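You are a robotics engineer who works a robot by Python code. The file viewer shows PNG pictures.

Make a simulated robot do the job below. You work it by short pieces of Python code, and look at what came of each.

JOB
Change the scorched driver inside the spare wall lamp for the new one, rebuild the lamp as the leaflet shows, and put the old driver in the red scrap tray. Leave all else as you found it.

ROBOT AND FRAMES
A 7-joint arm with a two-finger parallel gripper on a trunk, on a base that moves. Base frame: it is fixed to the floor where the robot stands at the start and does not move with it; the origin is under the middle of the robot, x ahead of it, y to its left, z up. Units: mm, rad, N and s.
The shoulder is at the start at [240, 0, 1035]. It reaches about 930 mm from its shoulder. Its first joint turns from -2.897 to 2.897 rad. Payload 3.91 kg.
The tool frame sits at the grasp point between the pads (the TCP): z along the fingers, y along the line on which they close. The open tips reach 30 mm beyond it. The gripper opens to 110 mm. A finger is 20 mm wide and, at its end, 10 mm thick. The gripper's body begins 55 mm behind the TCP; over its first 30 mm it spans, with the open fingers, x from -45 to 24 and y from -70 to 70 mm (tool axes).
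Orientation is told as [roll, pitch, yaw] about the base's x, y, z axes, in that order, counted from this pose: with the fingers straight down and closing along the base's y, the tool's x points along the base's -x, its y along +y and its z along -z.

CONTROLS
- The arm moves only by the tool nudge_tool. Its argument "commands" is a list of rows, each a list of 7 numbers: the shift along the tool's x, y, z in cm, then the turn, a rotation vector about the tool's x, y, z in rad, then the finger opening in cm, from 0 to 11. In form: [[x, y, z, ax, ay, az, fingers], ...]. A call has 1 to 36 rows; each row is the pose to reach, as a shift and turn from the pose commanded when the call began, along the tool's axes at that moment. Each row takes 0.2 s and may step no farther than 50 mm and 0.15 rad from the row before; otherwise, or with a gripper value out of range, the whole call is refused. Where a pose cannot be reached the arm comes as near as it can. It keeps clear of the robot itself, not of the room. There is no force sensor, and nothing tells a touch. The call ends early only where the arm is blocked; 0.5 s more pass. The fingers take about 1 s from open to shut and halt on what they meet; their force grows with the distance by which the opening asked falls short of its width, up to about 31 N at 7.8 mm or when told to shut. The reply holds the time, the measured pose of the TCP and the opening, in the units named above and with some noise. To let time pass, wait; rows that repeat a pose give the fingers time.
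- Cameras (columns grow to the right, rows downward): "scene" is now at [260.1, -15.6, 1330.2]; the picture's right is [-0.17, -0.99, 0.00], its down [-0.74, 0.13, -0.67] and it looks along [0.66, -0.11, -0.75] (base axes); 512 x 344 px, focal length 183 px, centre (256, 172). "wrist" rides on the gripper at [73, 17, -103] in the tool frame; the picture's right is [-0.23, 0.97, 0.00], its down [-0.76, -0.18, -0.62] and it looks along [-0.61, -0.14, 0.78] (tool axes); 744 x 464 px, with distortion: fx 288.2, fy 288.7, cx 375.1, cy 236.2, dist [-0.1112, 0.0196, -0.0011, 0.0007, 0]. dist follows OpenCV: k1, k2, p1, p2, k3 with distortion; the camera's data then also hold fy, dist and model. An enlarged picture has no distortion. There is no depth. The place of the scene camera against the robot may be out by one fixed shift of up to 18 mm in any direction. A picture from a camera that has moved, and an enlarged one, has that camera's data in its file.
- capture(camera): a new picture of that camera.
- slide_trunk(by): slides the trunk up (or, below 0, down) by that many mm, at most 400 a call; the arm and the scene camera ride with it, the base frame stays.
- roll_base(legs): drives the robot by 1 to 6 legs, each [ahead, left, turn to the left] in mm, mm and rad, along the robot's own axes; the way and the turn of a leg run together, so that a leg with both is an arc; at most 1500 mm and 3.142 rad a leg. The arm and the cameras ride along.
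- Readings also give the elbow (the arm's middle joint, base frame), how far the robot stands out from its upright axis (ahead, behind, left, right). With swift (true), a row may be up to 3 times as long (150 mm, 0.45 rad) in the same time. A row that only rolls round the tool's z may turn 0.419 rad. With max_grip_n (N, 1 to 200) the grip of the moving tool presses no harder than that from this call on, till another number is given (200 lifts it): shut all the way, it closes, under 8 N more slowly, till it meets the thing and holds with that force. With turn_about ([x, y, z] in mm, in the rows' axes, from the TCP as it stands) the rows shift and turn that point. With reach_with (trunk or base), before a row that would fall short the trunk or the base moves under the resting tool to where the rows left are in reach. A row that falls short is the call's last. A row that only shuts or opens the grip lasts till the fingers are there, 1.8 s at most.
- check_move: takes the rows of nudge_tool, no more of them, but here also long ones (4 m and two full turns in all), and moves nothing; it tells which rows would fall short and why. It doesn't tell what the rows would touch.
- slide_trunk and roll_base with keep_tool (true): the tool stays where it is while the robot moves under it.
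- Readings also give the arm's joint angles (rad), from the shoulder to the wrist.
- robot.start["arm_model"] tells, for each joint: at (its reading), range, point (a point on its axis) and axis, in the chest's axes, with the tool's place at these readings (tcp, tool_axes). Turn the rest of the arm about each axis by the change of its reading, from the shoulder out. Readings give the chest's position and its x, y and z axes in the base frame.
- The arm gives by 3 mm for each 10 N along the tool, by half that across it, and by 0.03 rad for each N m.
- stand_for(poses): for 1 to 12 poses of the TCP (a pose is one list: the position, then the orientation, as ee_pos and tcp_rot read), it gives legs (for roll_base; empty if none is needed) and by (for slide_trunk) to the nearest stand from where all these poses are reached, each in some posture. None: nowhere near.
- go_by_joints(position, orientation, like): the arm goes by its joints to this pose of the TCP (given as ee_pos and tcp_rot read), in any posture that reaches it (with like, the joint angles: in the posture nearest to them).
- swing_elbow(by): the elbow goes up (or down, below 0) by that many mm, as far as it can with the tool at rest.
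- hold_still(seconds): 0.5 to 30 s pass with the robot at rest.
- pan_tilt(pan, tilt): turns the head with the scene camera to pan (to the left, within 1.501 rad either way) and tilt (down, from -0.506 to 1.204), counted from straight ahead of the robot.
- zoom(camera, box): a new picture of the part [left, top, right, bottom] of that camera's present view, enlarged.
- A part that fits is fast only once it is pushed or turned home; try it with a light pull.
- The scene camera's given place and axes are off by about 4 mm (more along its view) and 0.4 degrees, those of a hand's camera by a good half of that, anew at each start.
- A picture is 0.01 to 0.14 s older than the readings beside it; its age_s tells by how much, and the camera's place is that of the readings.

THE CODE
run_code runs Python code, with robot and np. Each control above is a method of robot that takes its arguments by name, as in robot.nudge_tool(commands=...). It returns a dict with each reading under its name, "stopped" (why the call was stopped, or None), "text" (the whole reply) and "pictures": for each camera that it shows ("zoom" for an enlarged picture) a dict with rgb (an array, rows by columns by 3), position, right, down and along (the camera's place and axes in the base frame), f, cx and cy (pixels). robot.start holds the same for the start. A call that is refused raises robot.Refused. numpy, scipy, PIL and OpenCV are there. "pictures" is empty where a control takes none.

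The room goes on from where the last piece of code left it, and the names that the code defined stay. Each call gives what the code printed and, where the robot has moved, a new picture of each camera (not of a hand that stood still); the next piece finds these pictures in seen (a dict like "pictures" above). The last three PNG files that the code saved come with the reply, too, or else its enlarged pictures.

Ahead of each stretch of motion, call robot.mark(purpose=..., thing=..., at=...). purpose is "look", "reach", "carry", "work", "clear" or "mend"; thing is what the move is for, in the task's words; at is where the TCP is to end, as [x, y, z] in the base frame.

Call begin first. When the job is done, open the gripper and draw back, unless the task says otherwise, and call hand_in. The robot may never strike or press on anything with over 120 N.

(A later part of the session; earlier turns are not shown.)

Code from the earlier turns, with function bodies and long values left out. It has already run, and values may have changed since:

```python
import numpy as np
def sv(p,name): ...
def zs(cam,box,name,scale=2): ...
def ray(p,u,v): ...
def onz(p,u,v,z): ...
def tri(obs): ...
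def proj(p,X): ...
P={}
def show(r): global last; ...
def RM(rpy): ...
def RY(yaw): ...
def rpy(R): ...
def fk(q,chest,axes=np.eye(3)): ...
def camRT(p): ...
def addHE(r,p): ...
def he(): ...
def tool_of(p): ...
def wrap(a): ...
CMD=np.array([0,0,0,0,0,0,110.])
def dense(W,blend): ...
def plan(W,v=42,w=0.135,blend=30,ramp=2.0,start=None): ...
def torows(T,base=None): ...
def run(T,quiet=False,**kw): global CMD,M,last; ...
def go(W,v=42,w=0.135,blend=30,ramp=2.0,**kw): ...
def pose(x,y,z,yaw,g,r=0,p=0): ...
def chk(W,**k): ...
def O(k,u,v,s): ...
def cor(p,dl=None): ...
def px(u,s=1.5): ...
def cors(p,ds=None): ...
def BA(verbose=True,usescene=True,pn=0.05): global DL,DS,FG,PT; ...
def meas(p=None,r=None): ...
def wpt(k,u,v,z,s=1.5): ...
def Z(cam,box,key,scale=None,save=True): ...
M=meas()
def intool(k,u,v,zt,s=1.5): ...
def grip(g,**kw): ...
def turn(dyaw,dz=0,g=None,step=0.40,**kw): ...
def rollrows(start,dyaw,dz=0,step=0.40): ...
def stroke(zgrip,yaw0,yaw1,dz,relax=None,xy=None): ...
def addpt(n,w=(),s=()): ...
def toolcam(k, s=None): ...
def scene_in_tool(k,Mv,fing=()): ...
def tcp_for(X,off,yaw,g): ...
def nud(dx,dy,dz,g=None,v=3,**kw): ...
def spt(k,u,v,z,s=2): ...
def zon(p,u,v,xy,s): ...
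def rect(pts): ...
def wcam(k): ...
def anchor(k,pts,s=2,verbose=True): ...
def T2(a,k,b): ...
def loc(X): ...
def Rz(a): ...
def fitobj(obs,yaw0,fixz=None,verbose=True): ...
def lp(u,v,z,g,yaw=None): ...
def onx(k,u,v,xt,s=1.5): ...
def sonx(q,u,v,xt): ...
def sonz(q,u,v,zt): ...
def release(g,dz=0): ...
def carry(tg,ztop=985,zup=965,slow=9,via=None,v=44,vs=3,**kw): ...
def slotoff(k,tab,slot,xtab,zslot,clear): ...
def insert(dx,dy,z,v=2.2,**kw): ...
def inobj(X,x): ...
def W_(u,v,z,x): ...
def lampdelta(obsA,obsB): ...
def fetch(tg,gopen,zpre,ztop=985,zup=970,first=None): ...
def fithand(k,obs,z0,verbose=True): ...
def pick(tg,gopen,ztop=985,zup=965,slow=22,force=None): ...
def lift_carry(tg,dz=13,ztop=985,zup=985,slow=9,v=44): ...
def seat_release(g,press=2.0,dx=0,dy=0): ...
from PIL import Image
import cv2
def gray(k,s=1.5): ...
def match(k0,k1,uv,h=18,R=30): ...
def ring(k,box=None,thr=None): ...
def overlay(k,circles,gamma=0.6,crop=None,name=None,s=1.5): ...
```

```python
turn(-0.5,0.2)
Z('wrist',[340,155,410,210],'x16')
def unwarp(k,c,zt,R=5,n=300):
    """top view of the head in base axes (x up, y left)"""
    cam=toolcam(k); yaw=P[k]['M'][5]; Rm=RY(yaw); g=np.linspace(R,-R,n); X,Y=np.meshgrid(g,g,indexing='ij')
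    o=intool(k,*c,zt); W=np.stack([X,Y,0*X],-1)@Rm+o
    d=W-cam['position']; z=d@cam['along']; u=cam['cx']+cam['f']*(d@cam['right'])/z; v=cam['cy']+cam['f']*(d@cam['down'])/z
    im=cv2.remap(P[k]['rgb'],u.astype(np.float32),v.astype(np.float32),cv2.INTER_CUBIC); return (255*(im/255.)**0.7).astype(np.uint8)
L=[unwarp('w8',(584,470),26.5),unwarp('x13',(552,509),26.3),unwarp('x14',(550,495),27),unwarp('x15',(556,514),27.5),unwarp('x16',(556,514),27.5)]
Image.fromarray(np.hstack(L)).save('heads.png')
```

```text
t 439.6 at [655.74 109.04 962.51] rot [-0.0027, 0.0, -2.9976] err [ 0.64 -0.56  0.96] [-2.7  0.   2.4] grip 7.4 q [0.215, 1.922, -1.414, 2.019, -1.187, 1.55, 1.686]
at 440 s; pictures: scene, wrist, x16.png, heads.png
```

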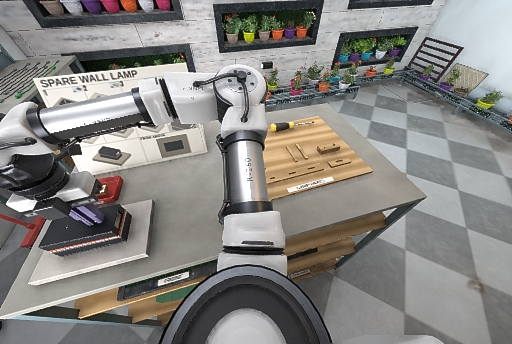

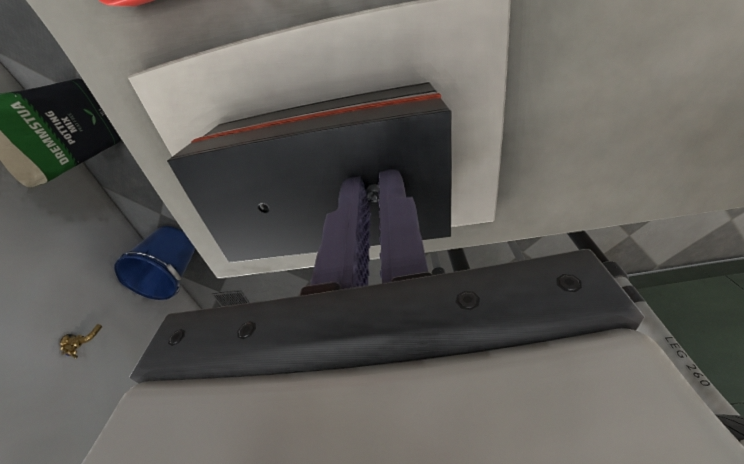

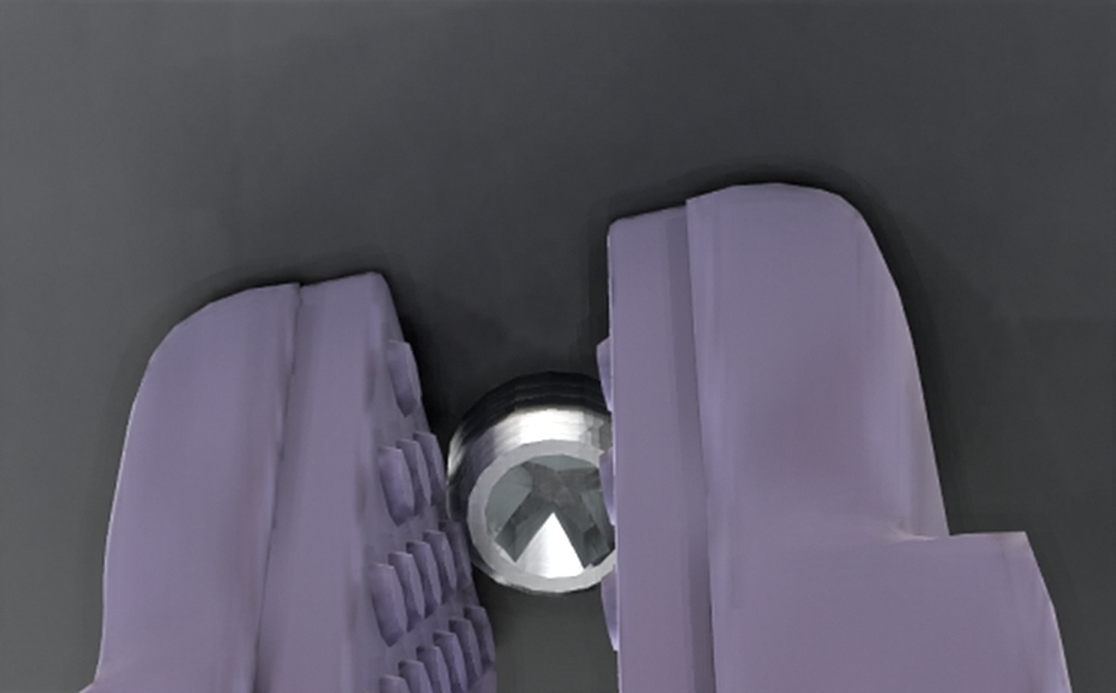

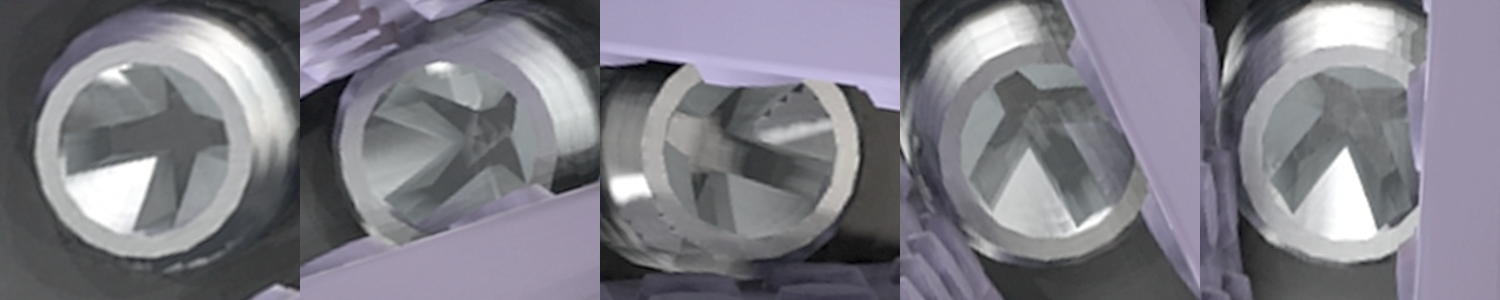

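```python
robot.mark(purpose='clear',thing='first screw',at=[655.1,109.6,975])
c=CMD.copy(); c[2]=962.3; c[6]=17; r=run([c])
Z('wrist',[245,192,287,222],'x17')
t=pose(863.9,-594.3,914.5,-0.62,17)
if r['grip_width']>15:
    robot.mark(purpose='reach',thing='second screw',at=[863.9,-594.3,909.3])
    b=CMD.copy(); b[2]=995; up=t.copy(); up[2]=975; pre=t.copy(); pre[2]+=18
    run(list(plan([b,up,pre],v=44,blend=[18,35],ramp=2.2))+list(plan([t],v=7,ramp=0,start=pre)))
    Z('wrist',[340,155,410,210],'y1')
    Z('scene',[66,205,112,236],'y1s')
```

```text
t 440.4 at [656.82 108.84 962.6 ] rot [-0.0034, -0.0007, -3.002] err [ 1.72 -0.76  0.3 ] [-3.4 -0.7 -2. ] grip 16.5 q [0.216, 1.923, -1.415, 2.021, -1.187, 1.548, 1.688]
t 445.7 at [ 864.45 -595.52  913.65] rot [-0.0038, 0.0006, -0.6201] err [ 0.55 -1.22 -0.85] [-3.8  0.6 -0.1] grip 16.5 q [1.306, 1.676, -1.473, 1.258, -1.503, 1.698, -2.559]
at 446 s; pictures: scene, wrist, x17.png, y1.png, y1s.png
```

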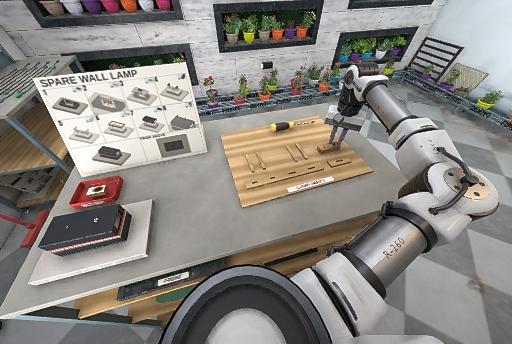

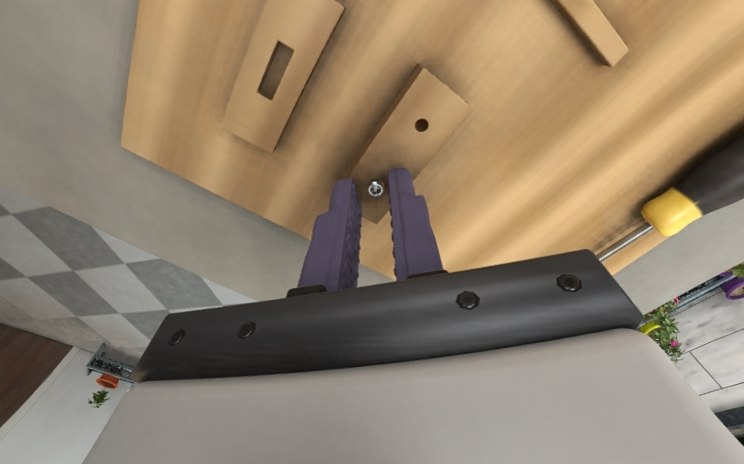

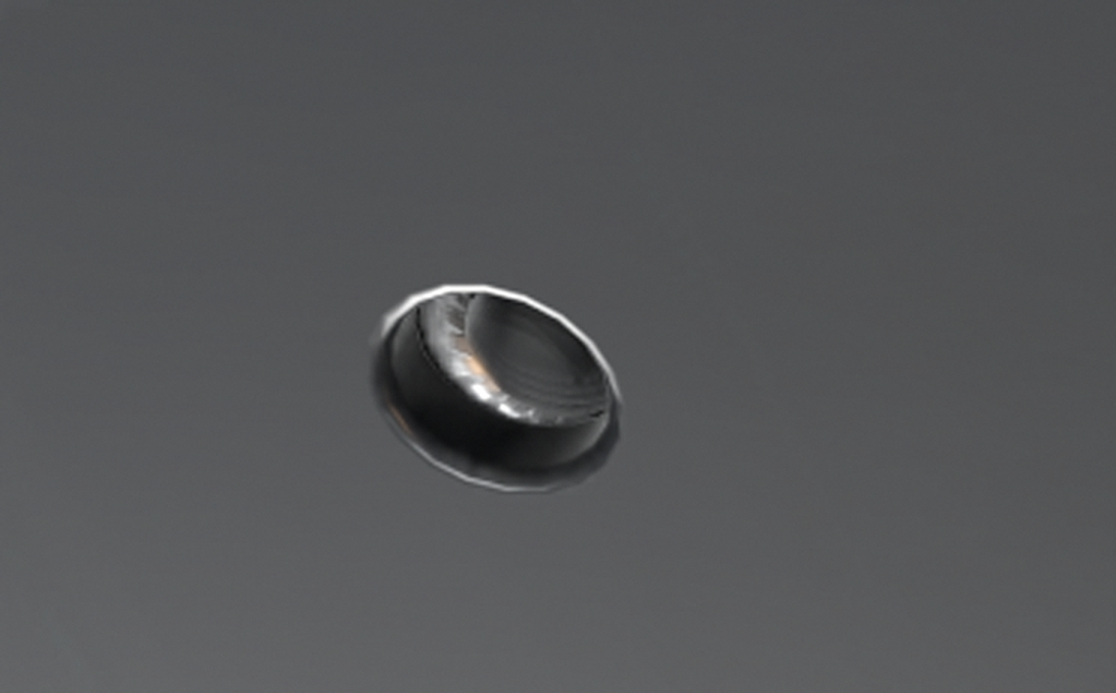

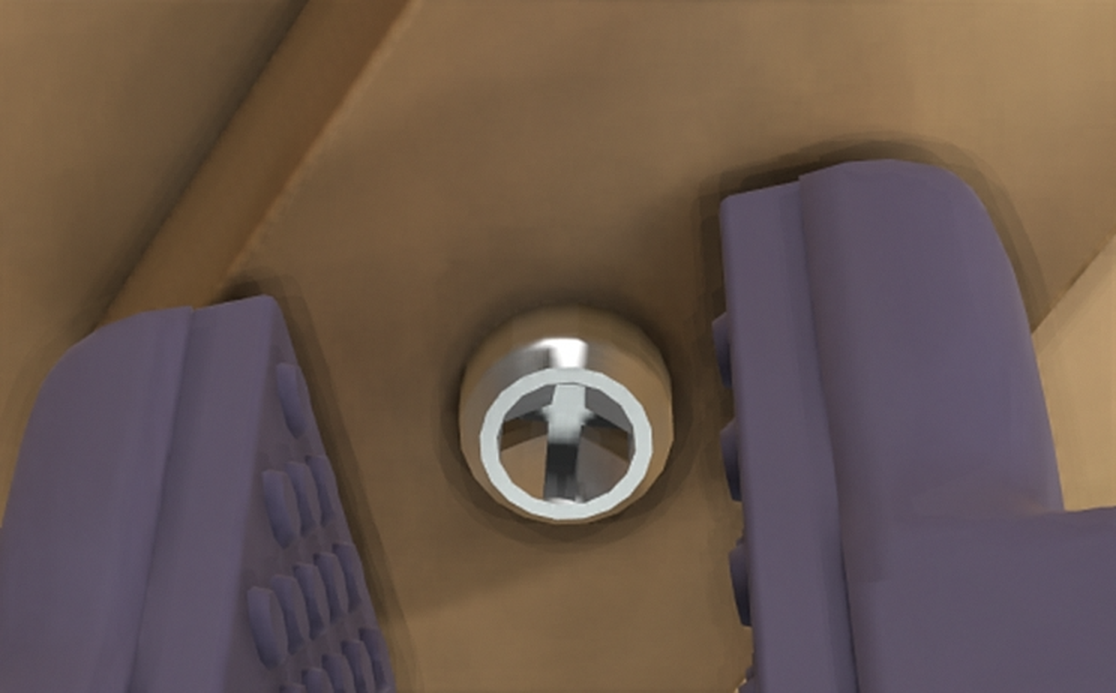

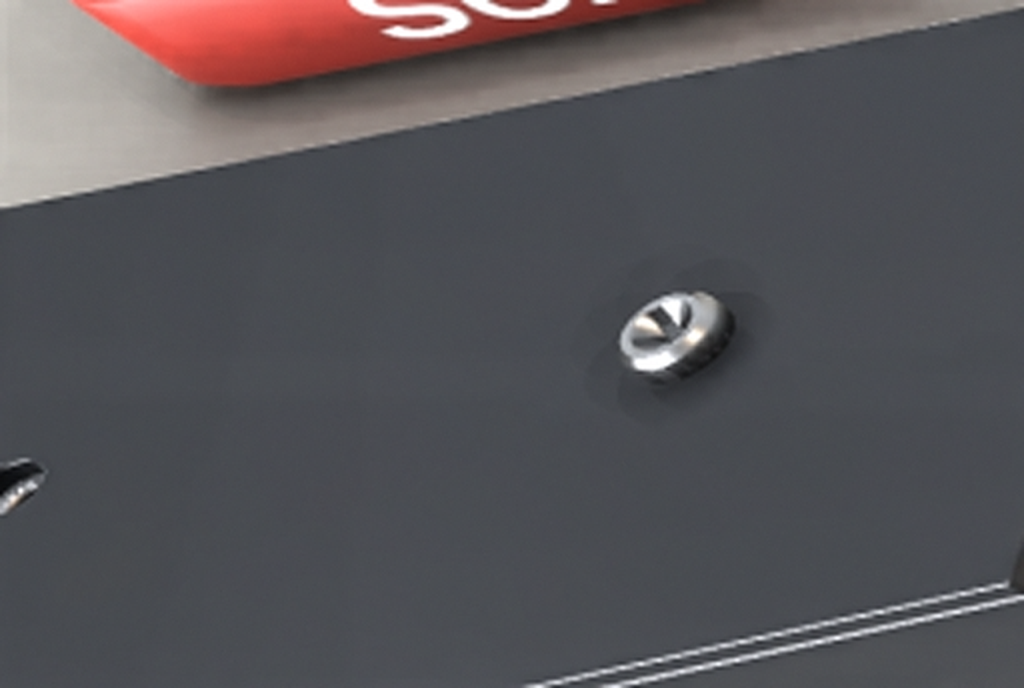

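```python
o=intool('y1',566,443,M[2]-882.6); print(o)
t=CMD.copy(); t[:3]+=RY(t[5])@np.array([o[0]+0.1,o[1]-0.65,0]); t[2]=909.4; c=t.copy(); c[6]=0
run(list(plan([t],v=2.5,ramp=0))+[t,c])
Z('wrist',[340,155,410,210],'y2')
```

```text
[ 0.14  1.25 31.05]
t 447.2 at [ 864.55 -594.71  909.  ] rot [-0.0036, -0.0008, -0.6207] err [ 0.5  -1.04 -0.4 ] [-3.6 -0.8 -0.7] grip 8.1 q [1.306, 1.669, -1.477, 1.264, -1.506, 1.691, -2.555]
at 447 s; pictures: scene, wrist, y2.png
```

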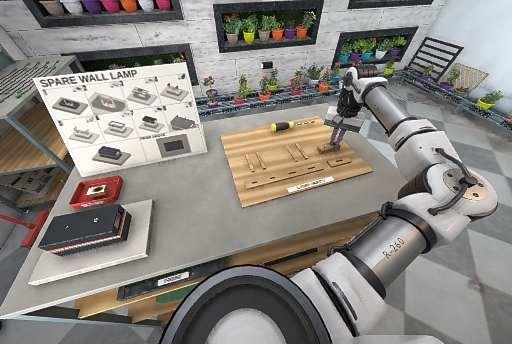

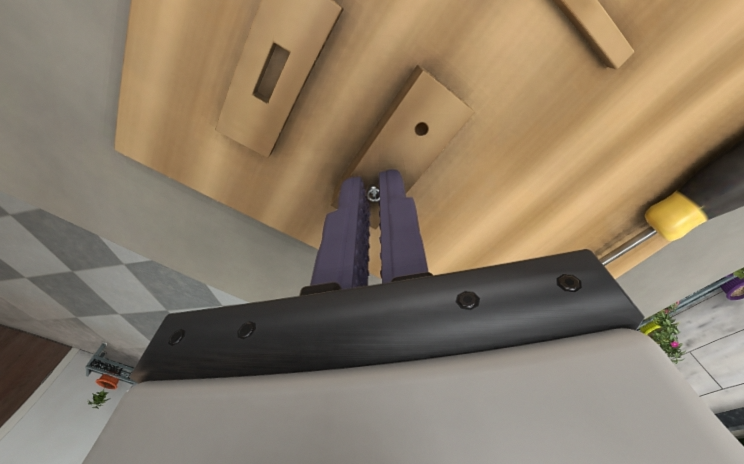

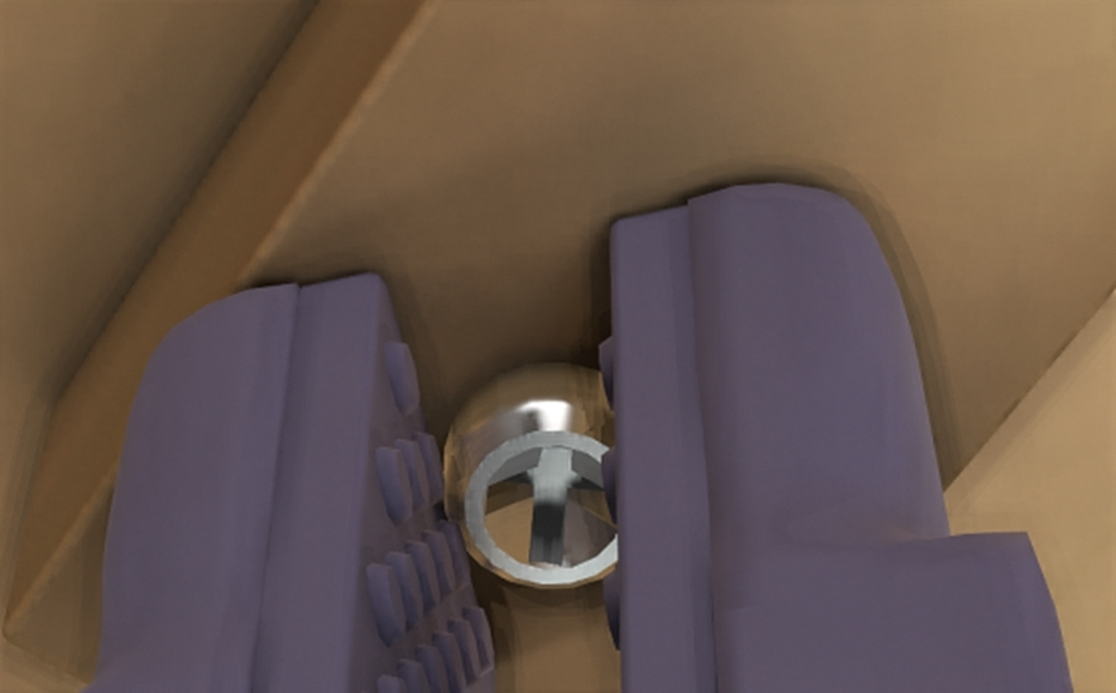

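```python
o=intool('y2',553,508,26.4); print(o)
t=tcp_for([649.2,171.4,0],[o[0]+0.1,0,0],1.6,0); t[2]=971.2; print(t)
robot.mark(purpose='carry',thing='second screw',at=[float(t[0]),float(t[1]),965.5])
lift_carry(t,dz=11,ztop=1000,zup=1000,slow=10)
Z('wrist',[355,165,397,195],'y3',save=False)
zr=P['y3']['M'][2]-930.9
overlay('y3',[(o,3.62,(255,0,0)),((o[0],0.45,38.3),2.45,(255,0,0)),((o[0],0.45,zr+.5),2.9,(0,255,255))])
```

```text
[-0.12  0.63 26.4 ]
[649.2  171.38 971.2    0.     0.     1.6    0.  ]
t 453.5 at [650.22 170.48 971.89] rot [0.002, -0.0018, 1.5965] err [ 1.02 -0.9   0.69] [ 2.  -1.8 -3.5] grip 7.8 q [0.021, 1.885, -1.421, 1.854, -1.225, 1.618, -2.873]
at 454 s; pictures: scene, wrist, y3_o.png
```

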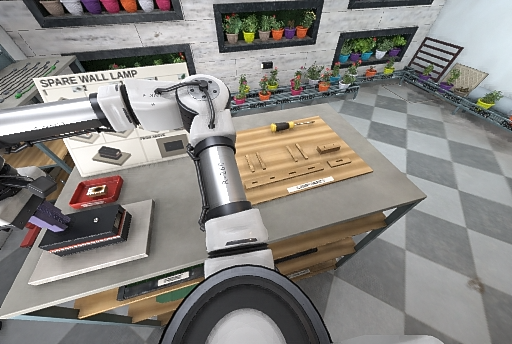

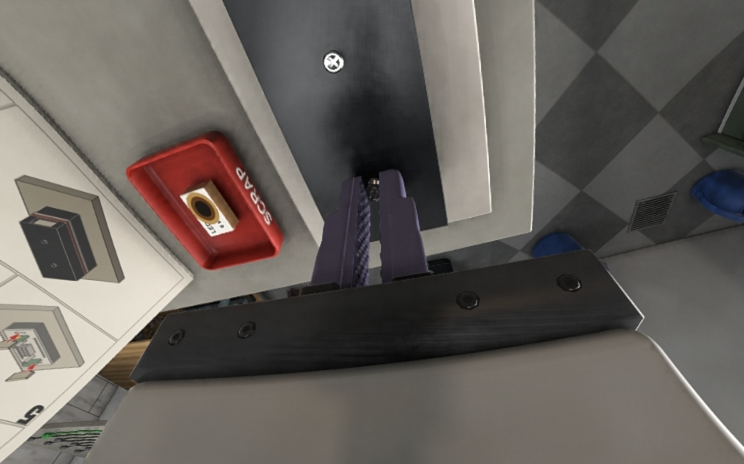

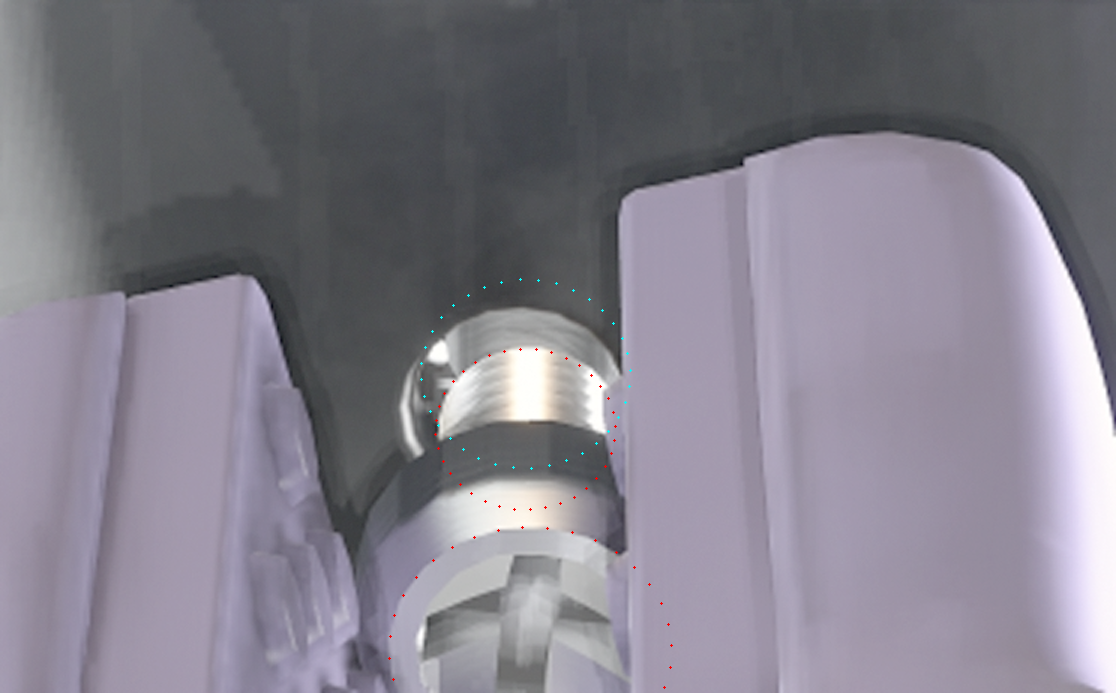

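```python
nud(-0.65,-0.3,-2.0,v=1.1)
Z('wrist',[355,165,397,195],'y4',save=False)
zr=P['y4']['M'][2]-930.9
overlay('y4',[((o[0],0.45,38.3),2.45,(255,0,0)),((o[0],0.45,zr+.5),2.9,(0,255,255))])
```

```text
t 454.4 at [650.75 171.57 969.46] rot [0.0047, -0.0029, 1.5944] err [ 1.27 -0.46  0.26] [ 4.7 -2.9 -5.6] grip 7.8 q [0.019, 1.881, -1.424, 1.854, -1.229, 1.616, -2.873]
at 454 s; pictures: scene, wrist, y4_o.png
```

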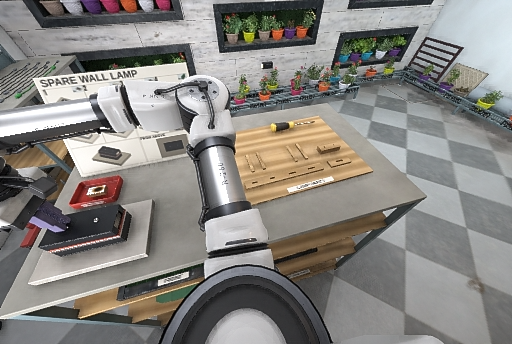

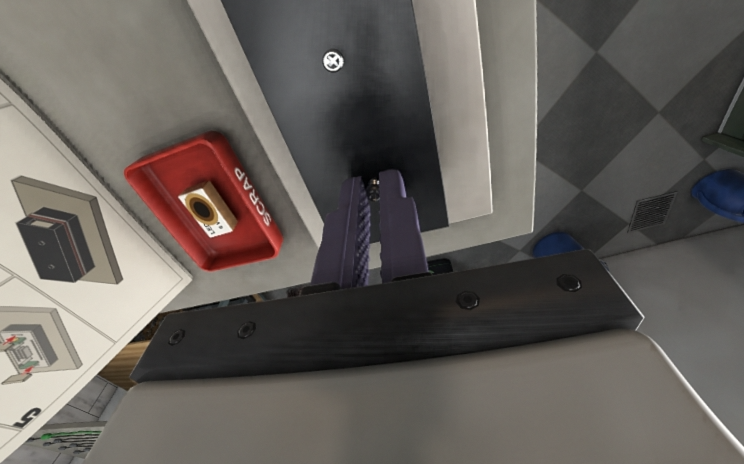

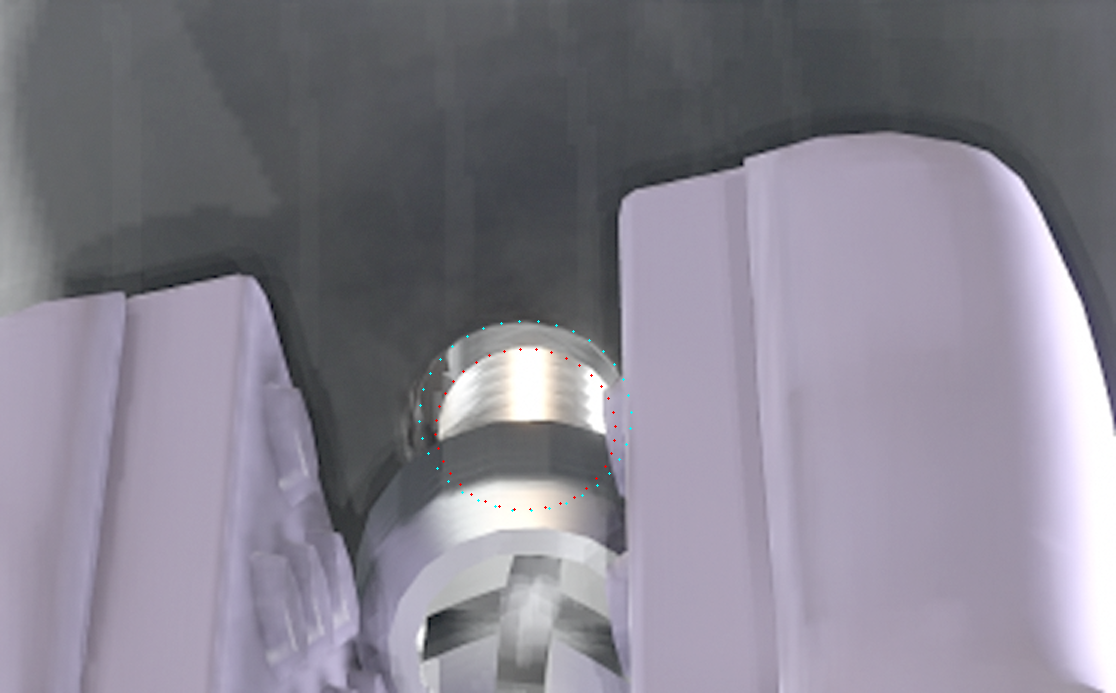

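```python
nud(0,0,964.2-CMD[2],v=1.5)
Z('wrist',[340,155,410,210],'y5')
```

```text
t 455.2 at [649.82 170.92 966.18] rot [0.0025, -0.0014, 1.5968] err [ 0.34 -1.12  1.98] [ 2.5 -1.4 -3.2] grip 7.8 q [0.019, 1.876, -1.429, 1.857, -1.234, 1.613, -2.871]
at 455 s; pictures: scene, wrist, y5.png
```

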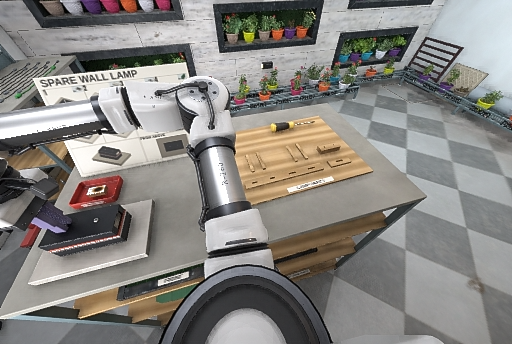

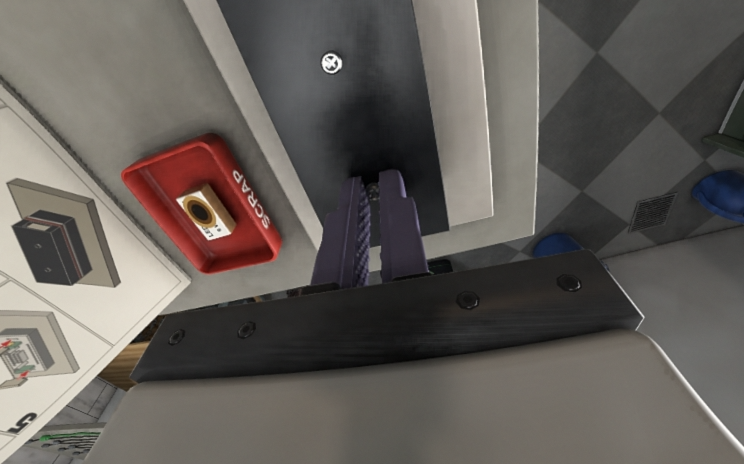

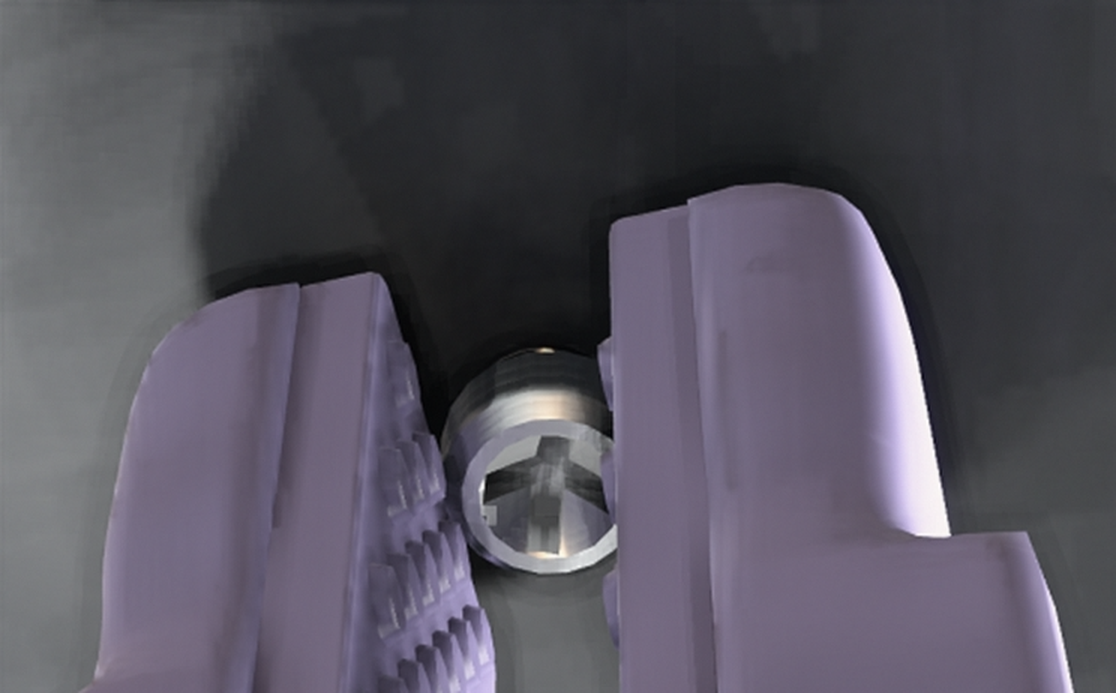

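```python
robot.mark(purpose='work',thing='second screw',at=[649.7,171.4,963.8])
T=np.array(rollrows(CMD.copy(),-4.1-CMD[5],-0.4)); n=len(T)
s=np.minimum(1,(np.arange(n)+1)/4.)[:,None]; T[:,:2]=CMD[:2]*(1-s)+np.array([649.6,171.4])*s
run(T)
Z('wrist',[340,155,410,210],'y6')
```

```text
t 458.8 at [649.98 171.26 965.86] rot [-0.0045, 0.0032, -4.1074] err [ 0.38 -0.14  2.06] [-4.5  3.2 -7.4] grip 7.8 q [0.028, 1.957, -1.485, 1.861, -1.182, 1.539, 2.808]
at 459 s; pictures: scene, wrist, y6.png
```

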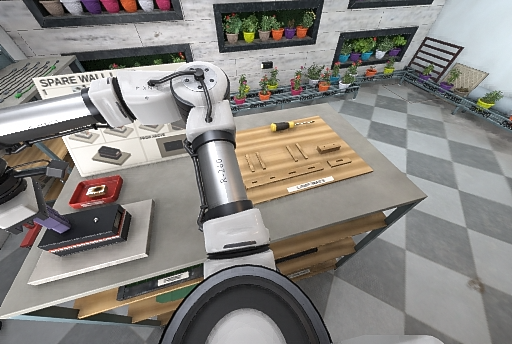

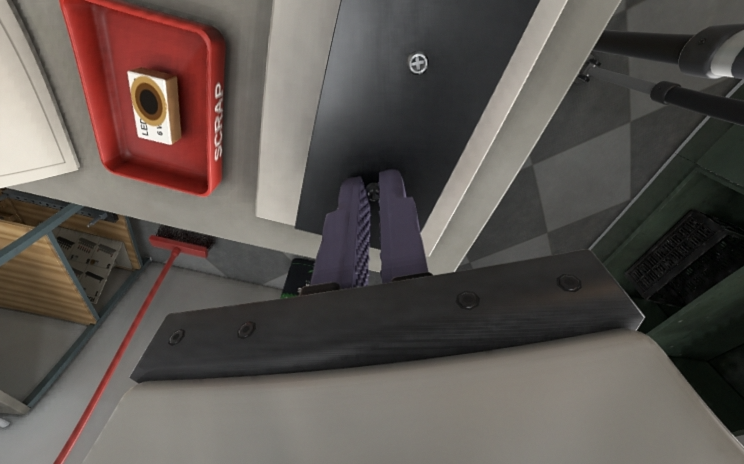

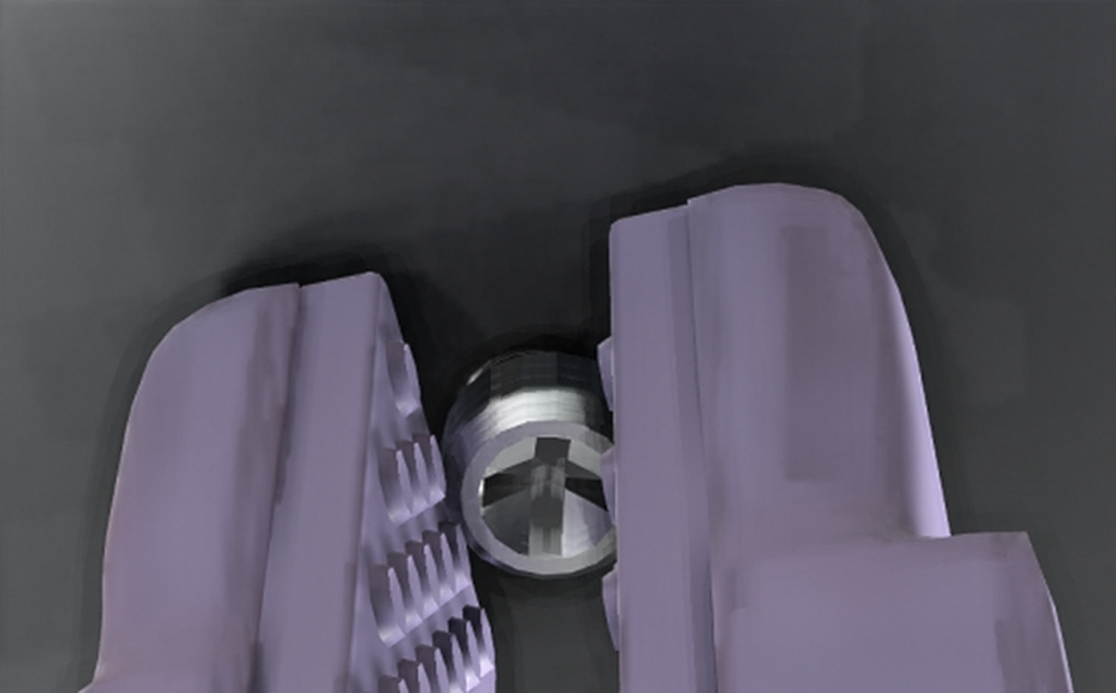

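```python
stroke(964.9,1.58,-4.12,-0.8,xy=[649.7,171.3])
Z('wrist',[340,155,410,210],'y7')
stroke(964.1,1.58,-4.12,-0.8)
Z('wrist',[340,155,410,210],'y8')
```

```text
t 467.2 at [649.85 170.41 963.89] rot [-0.0009, -0.0051, -4.122] err [ 0.15 -0.89 -0.21] [-0.9 -5.1 -2. ] grip 7.8 q [0.031, 1.96, -1.489, 1.862, -1.176, 1.529, 2.819]
t 475.7 at [649.9  170.39 963.35] rot [0.0048, -0.0026, -4.1225] err [ 0.2  -0.91  0.05] [ 4.8 -2.6 -2.5] grip 7.8 q [0.024, 1.927, -1.471, 1.857, -1.196, 1.56, 2.829]
at 476 s; pictures: scene, wrist, y7.png, y8.png
```

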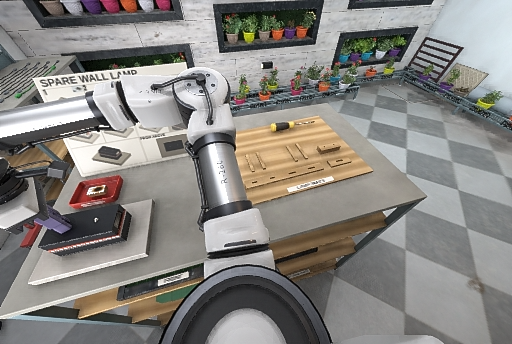

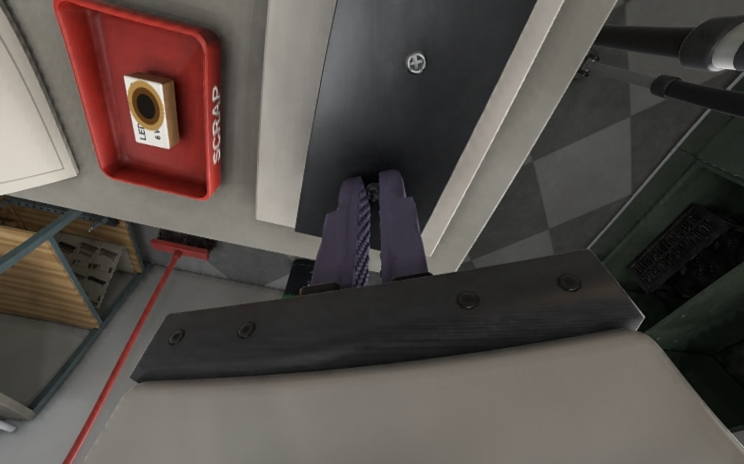

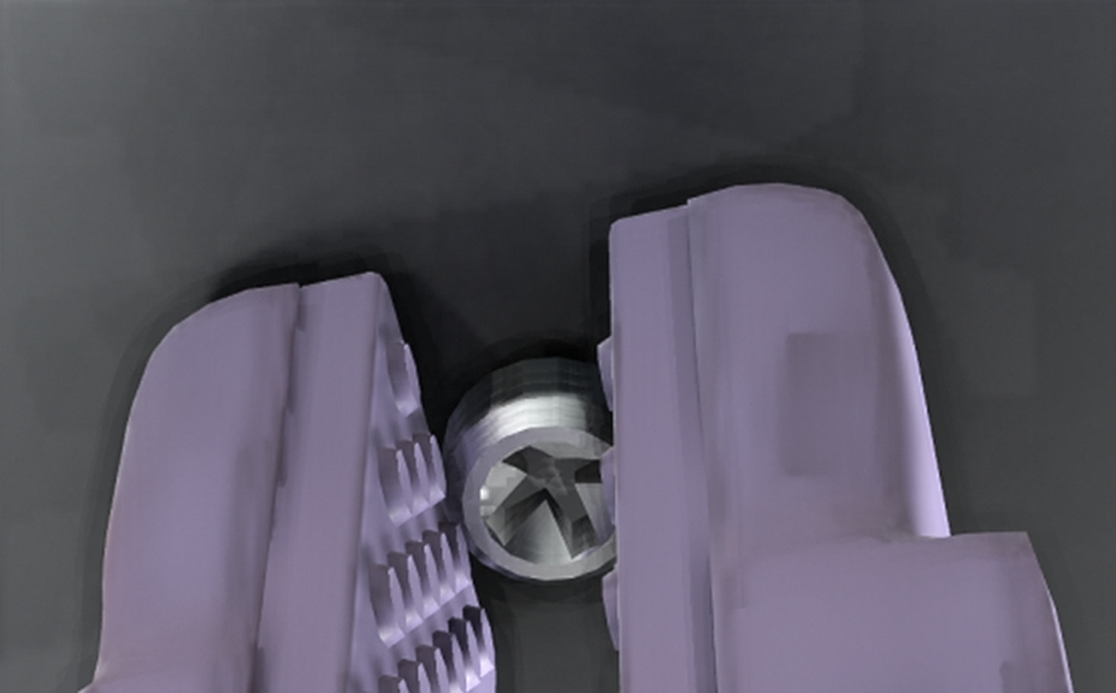

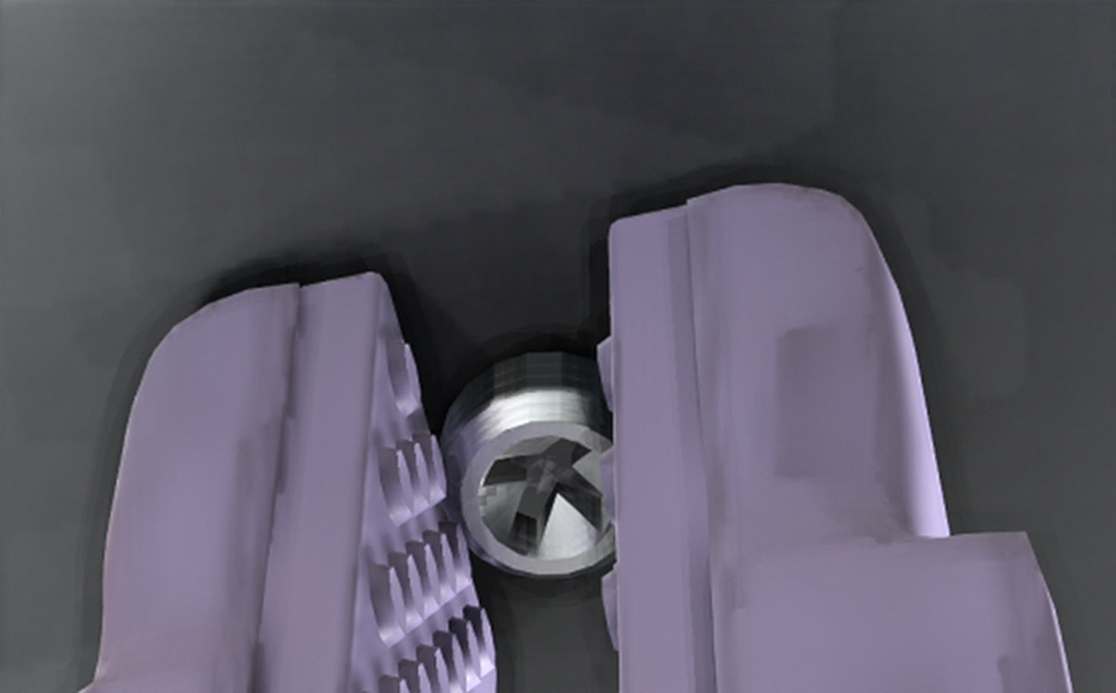

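```python
stroke(963.35,1.58,-4.12,-0.8)
Z('wrist',[340,155,410,210],'y9')
stroke(962.6,1.58,-4.12,-0.75)
Z('wrist',[340,155,410,210],'y10')
```

```text
t 484.4 at [649.77 170.2  962.9 ] rot [-0.0005, -0.0015, -4.123] err [ 0.07 -1.1   0.35] [-0.5 -1.5 -3. ] grip 7.8 q [0.031, 1.97, -1.504, 1.864, -1.171, 1.517, 2.817]
t 493.4 at [649.74 170.35 963.61] rot [-0.0011, -0.0016, -4.1173] err [ 0.04 -0.95  1.76] [-1.1 -1.6  2.7] grip 7.4 q [0.03, 1.944, -1.48, 1.862, -1.189, 1.545, 2.826]
at 493 s; pictures: scene, wrist, y9.png, y10.png
```

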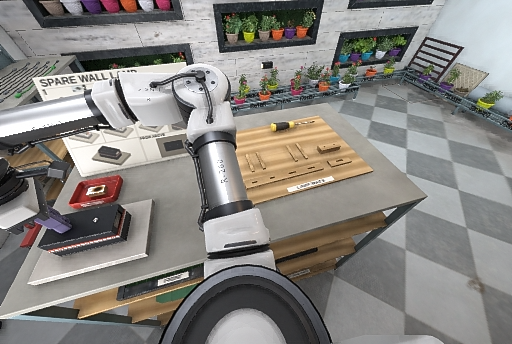

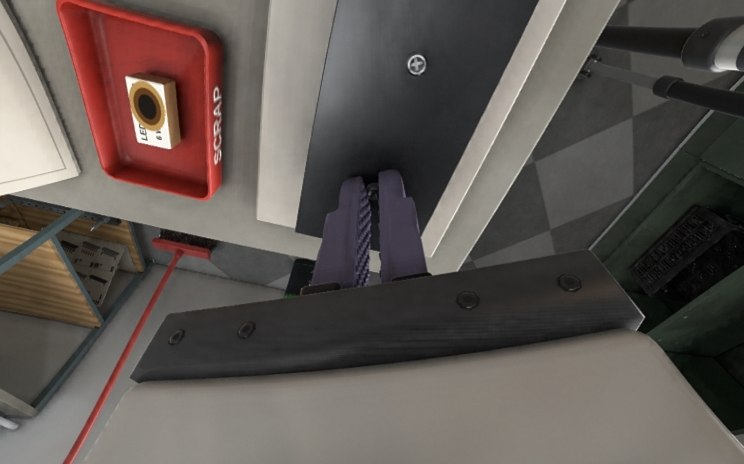

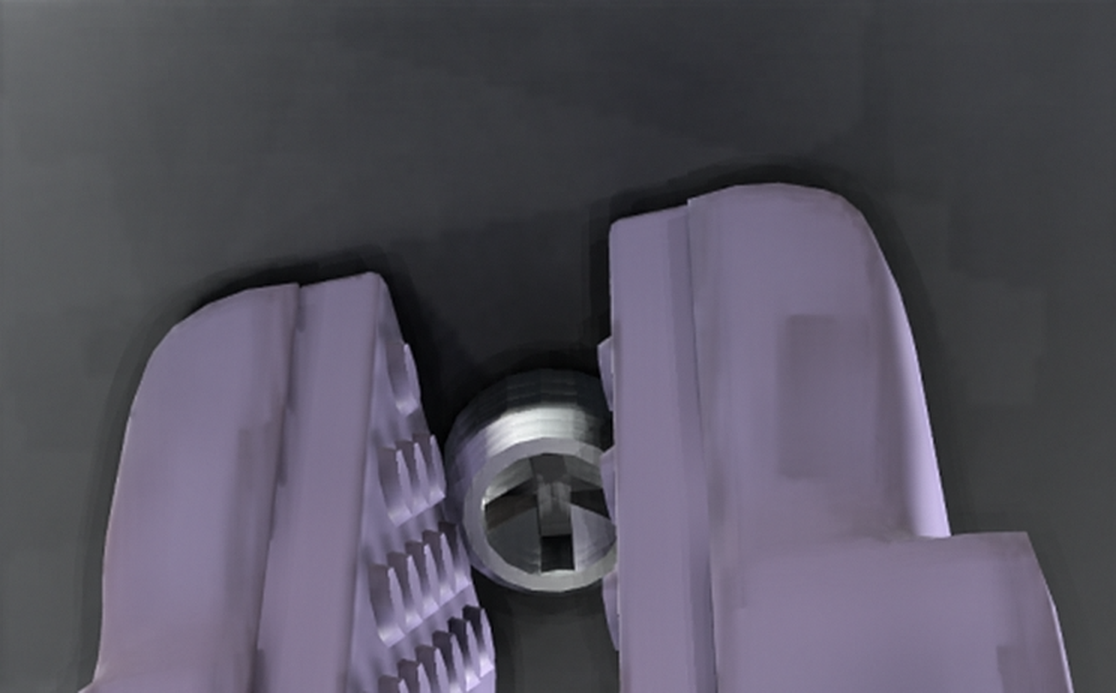

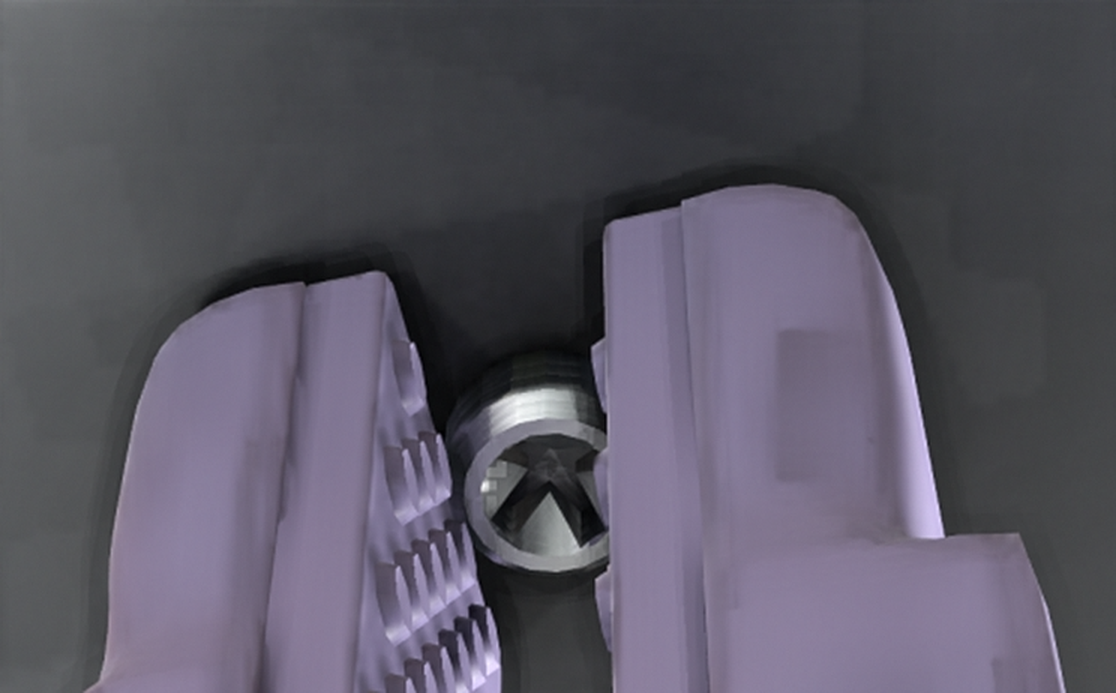

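```python
stroke(961.6,1.58,-2.4,-0.3)
Z('wrist',[340,155,410,210],'y11')
```

```text
t 500.7 at [650.87 170.68 962.52] rot [-0.006, -0.0005, -2.4015] err [ 1.17 -0.62  1.22] [-6.  -0.5 -1.5] grip 7.7 q [0.023, 1.897, -1.459, 1.864, -1.223, 1.576, 1.119]
at 501 s; pictures: scene, wrist, y11.png
```

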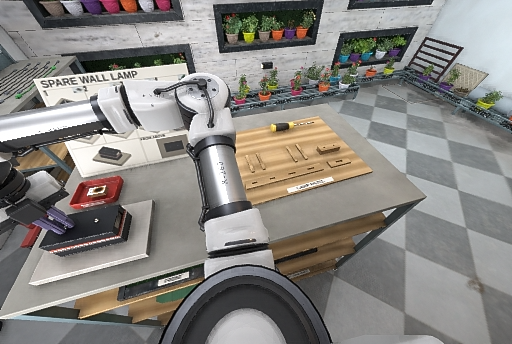

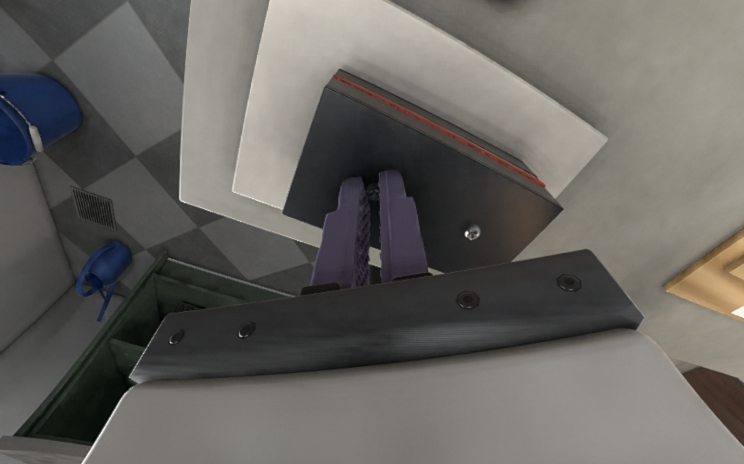

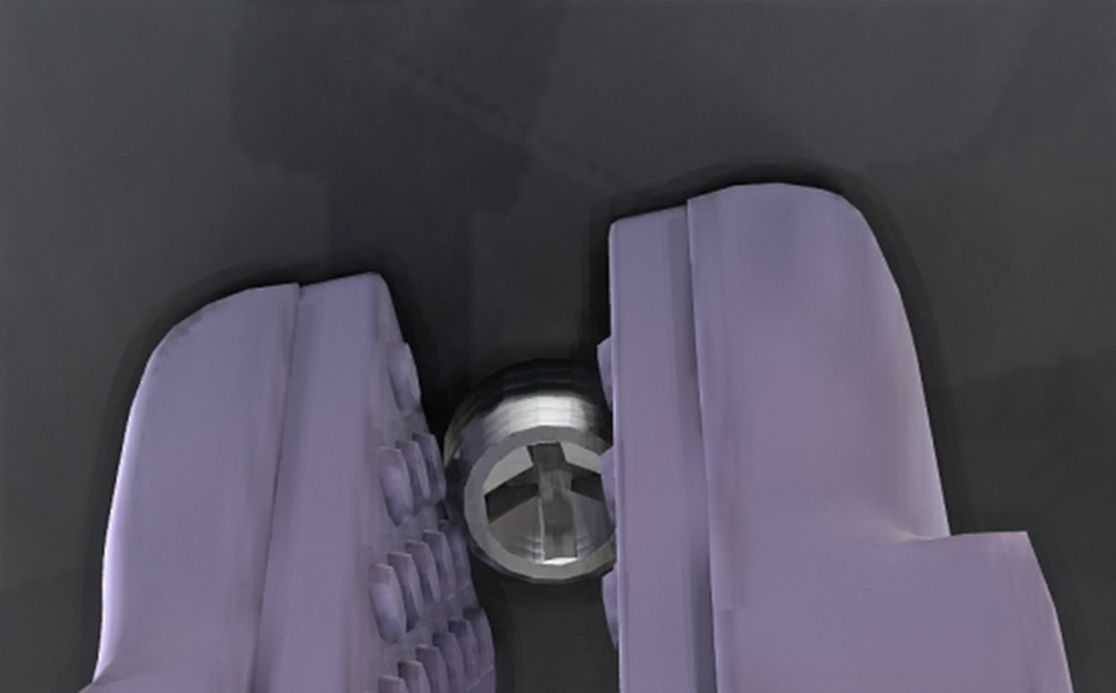

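```python
turn(-0.5,0.2)
Z('wrist',[340,155,410,210],'y12')
L=[unwarp('y10',(552,495),27.3),unwarp('y11',(552,503),27.3),unwarp('y12',(554,508),27.5)]
Image.fromarray(np.hstack(L)).save('heads.png')
```

```text
t 501.6 at [651.03 170.64 962.6 ] rot [0.0009, -0.0028, -2.9011] err [ 1.33 -0.66  1.1 ] [ 0.9 -2.8 -1.1] grip 7.6 q [0.021, 1.902, -1.454, 1.859, -1.218, 1.585, 1.62]
at 502 s; pictures: scene, wrist, y12.png, heads.png
```

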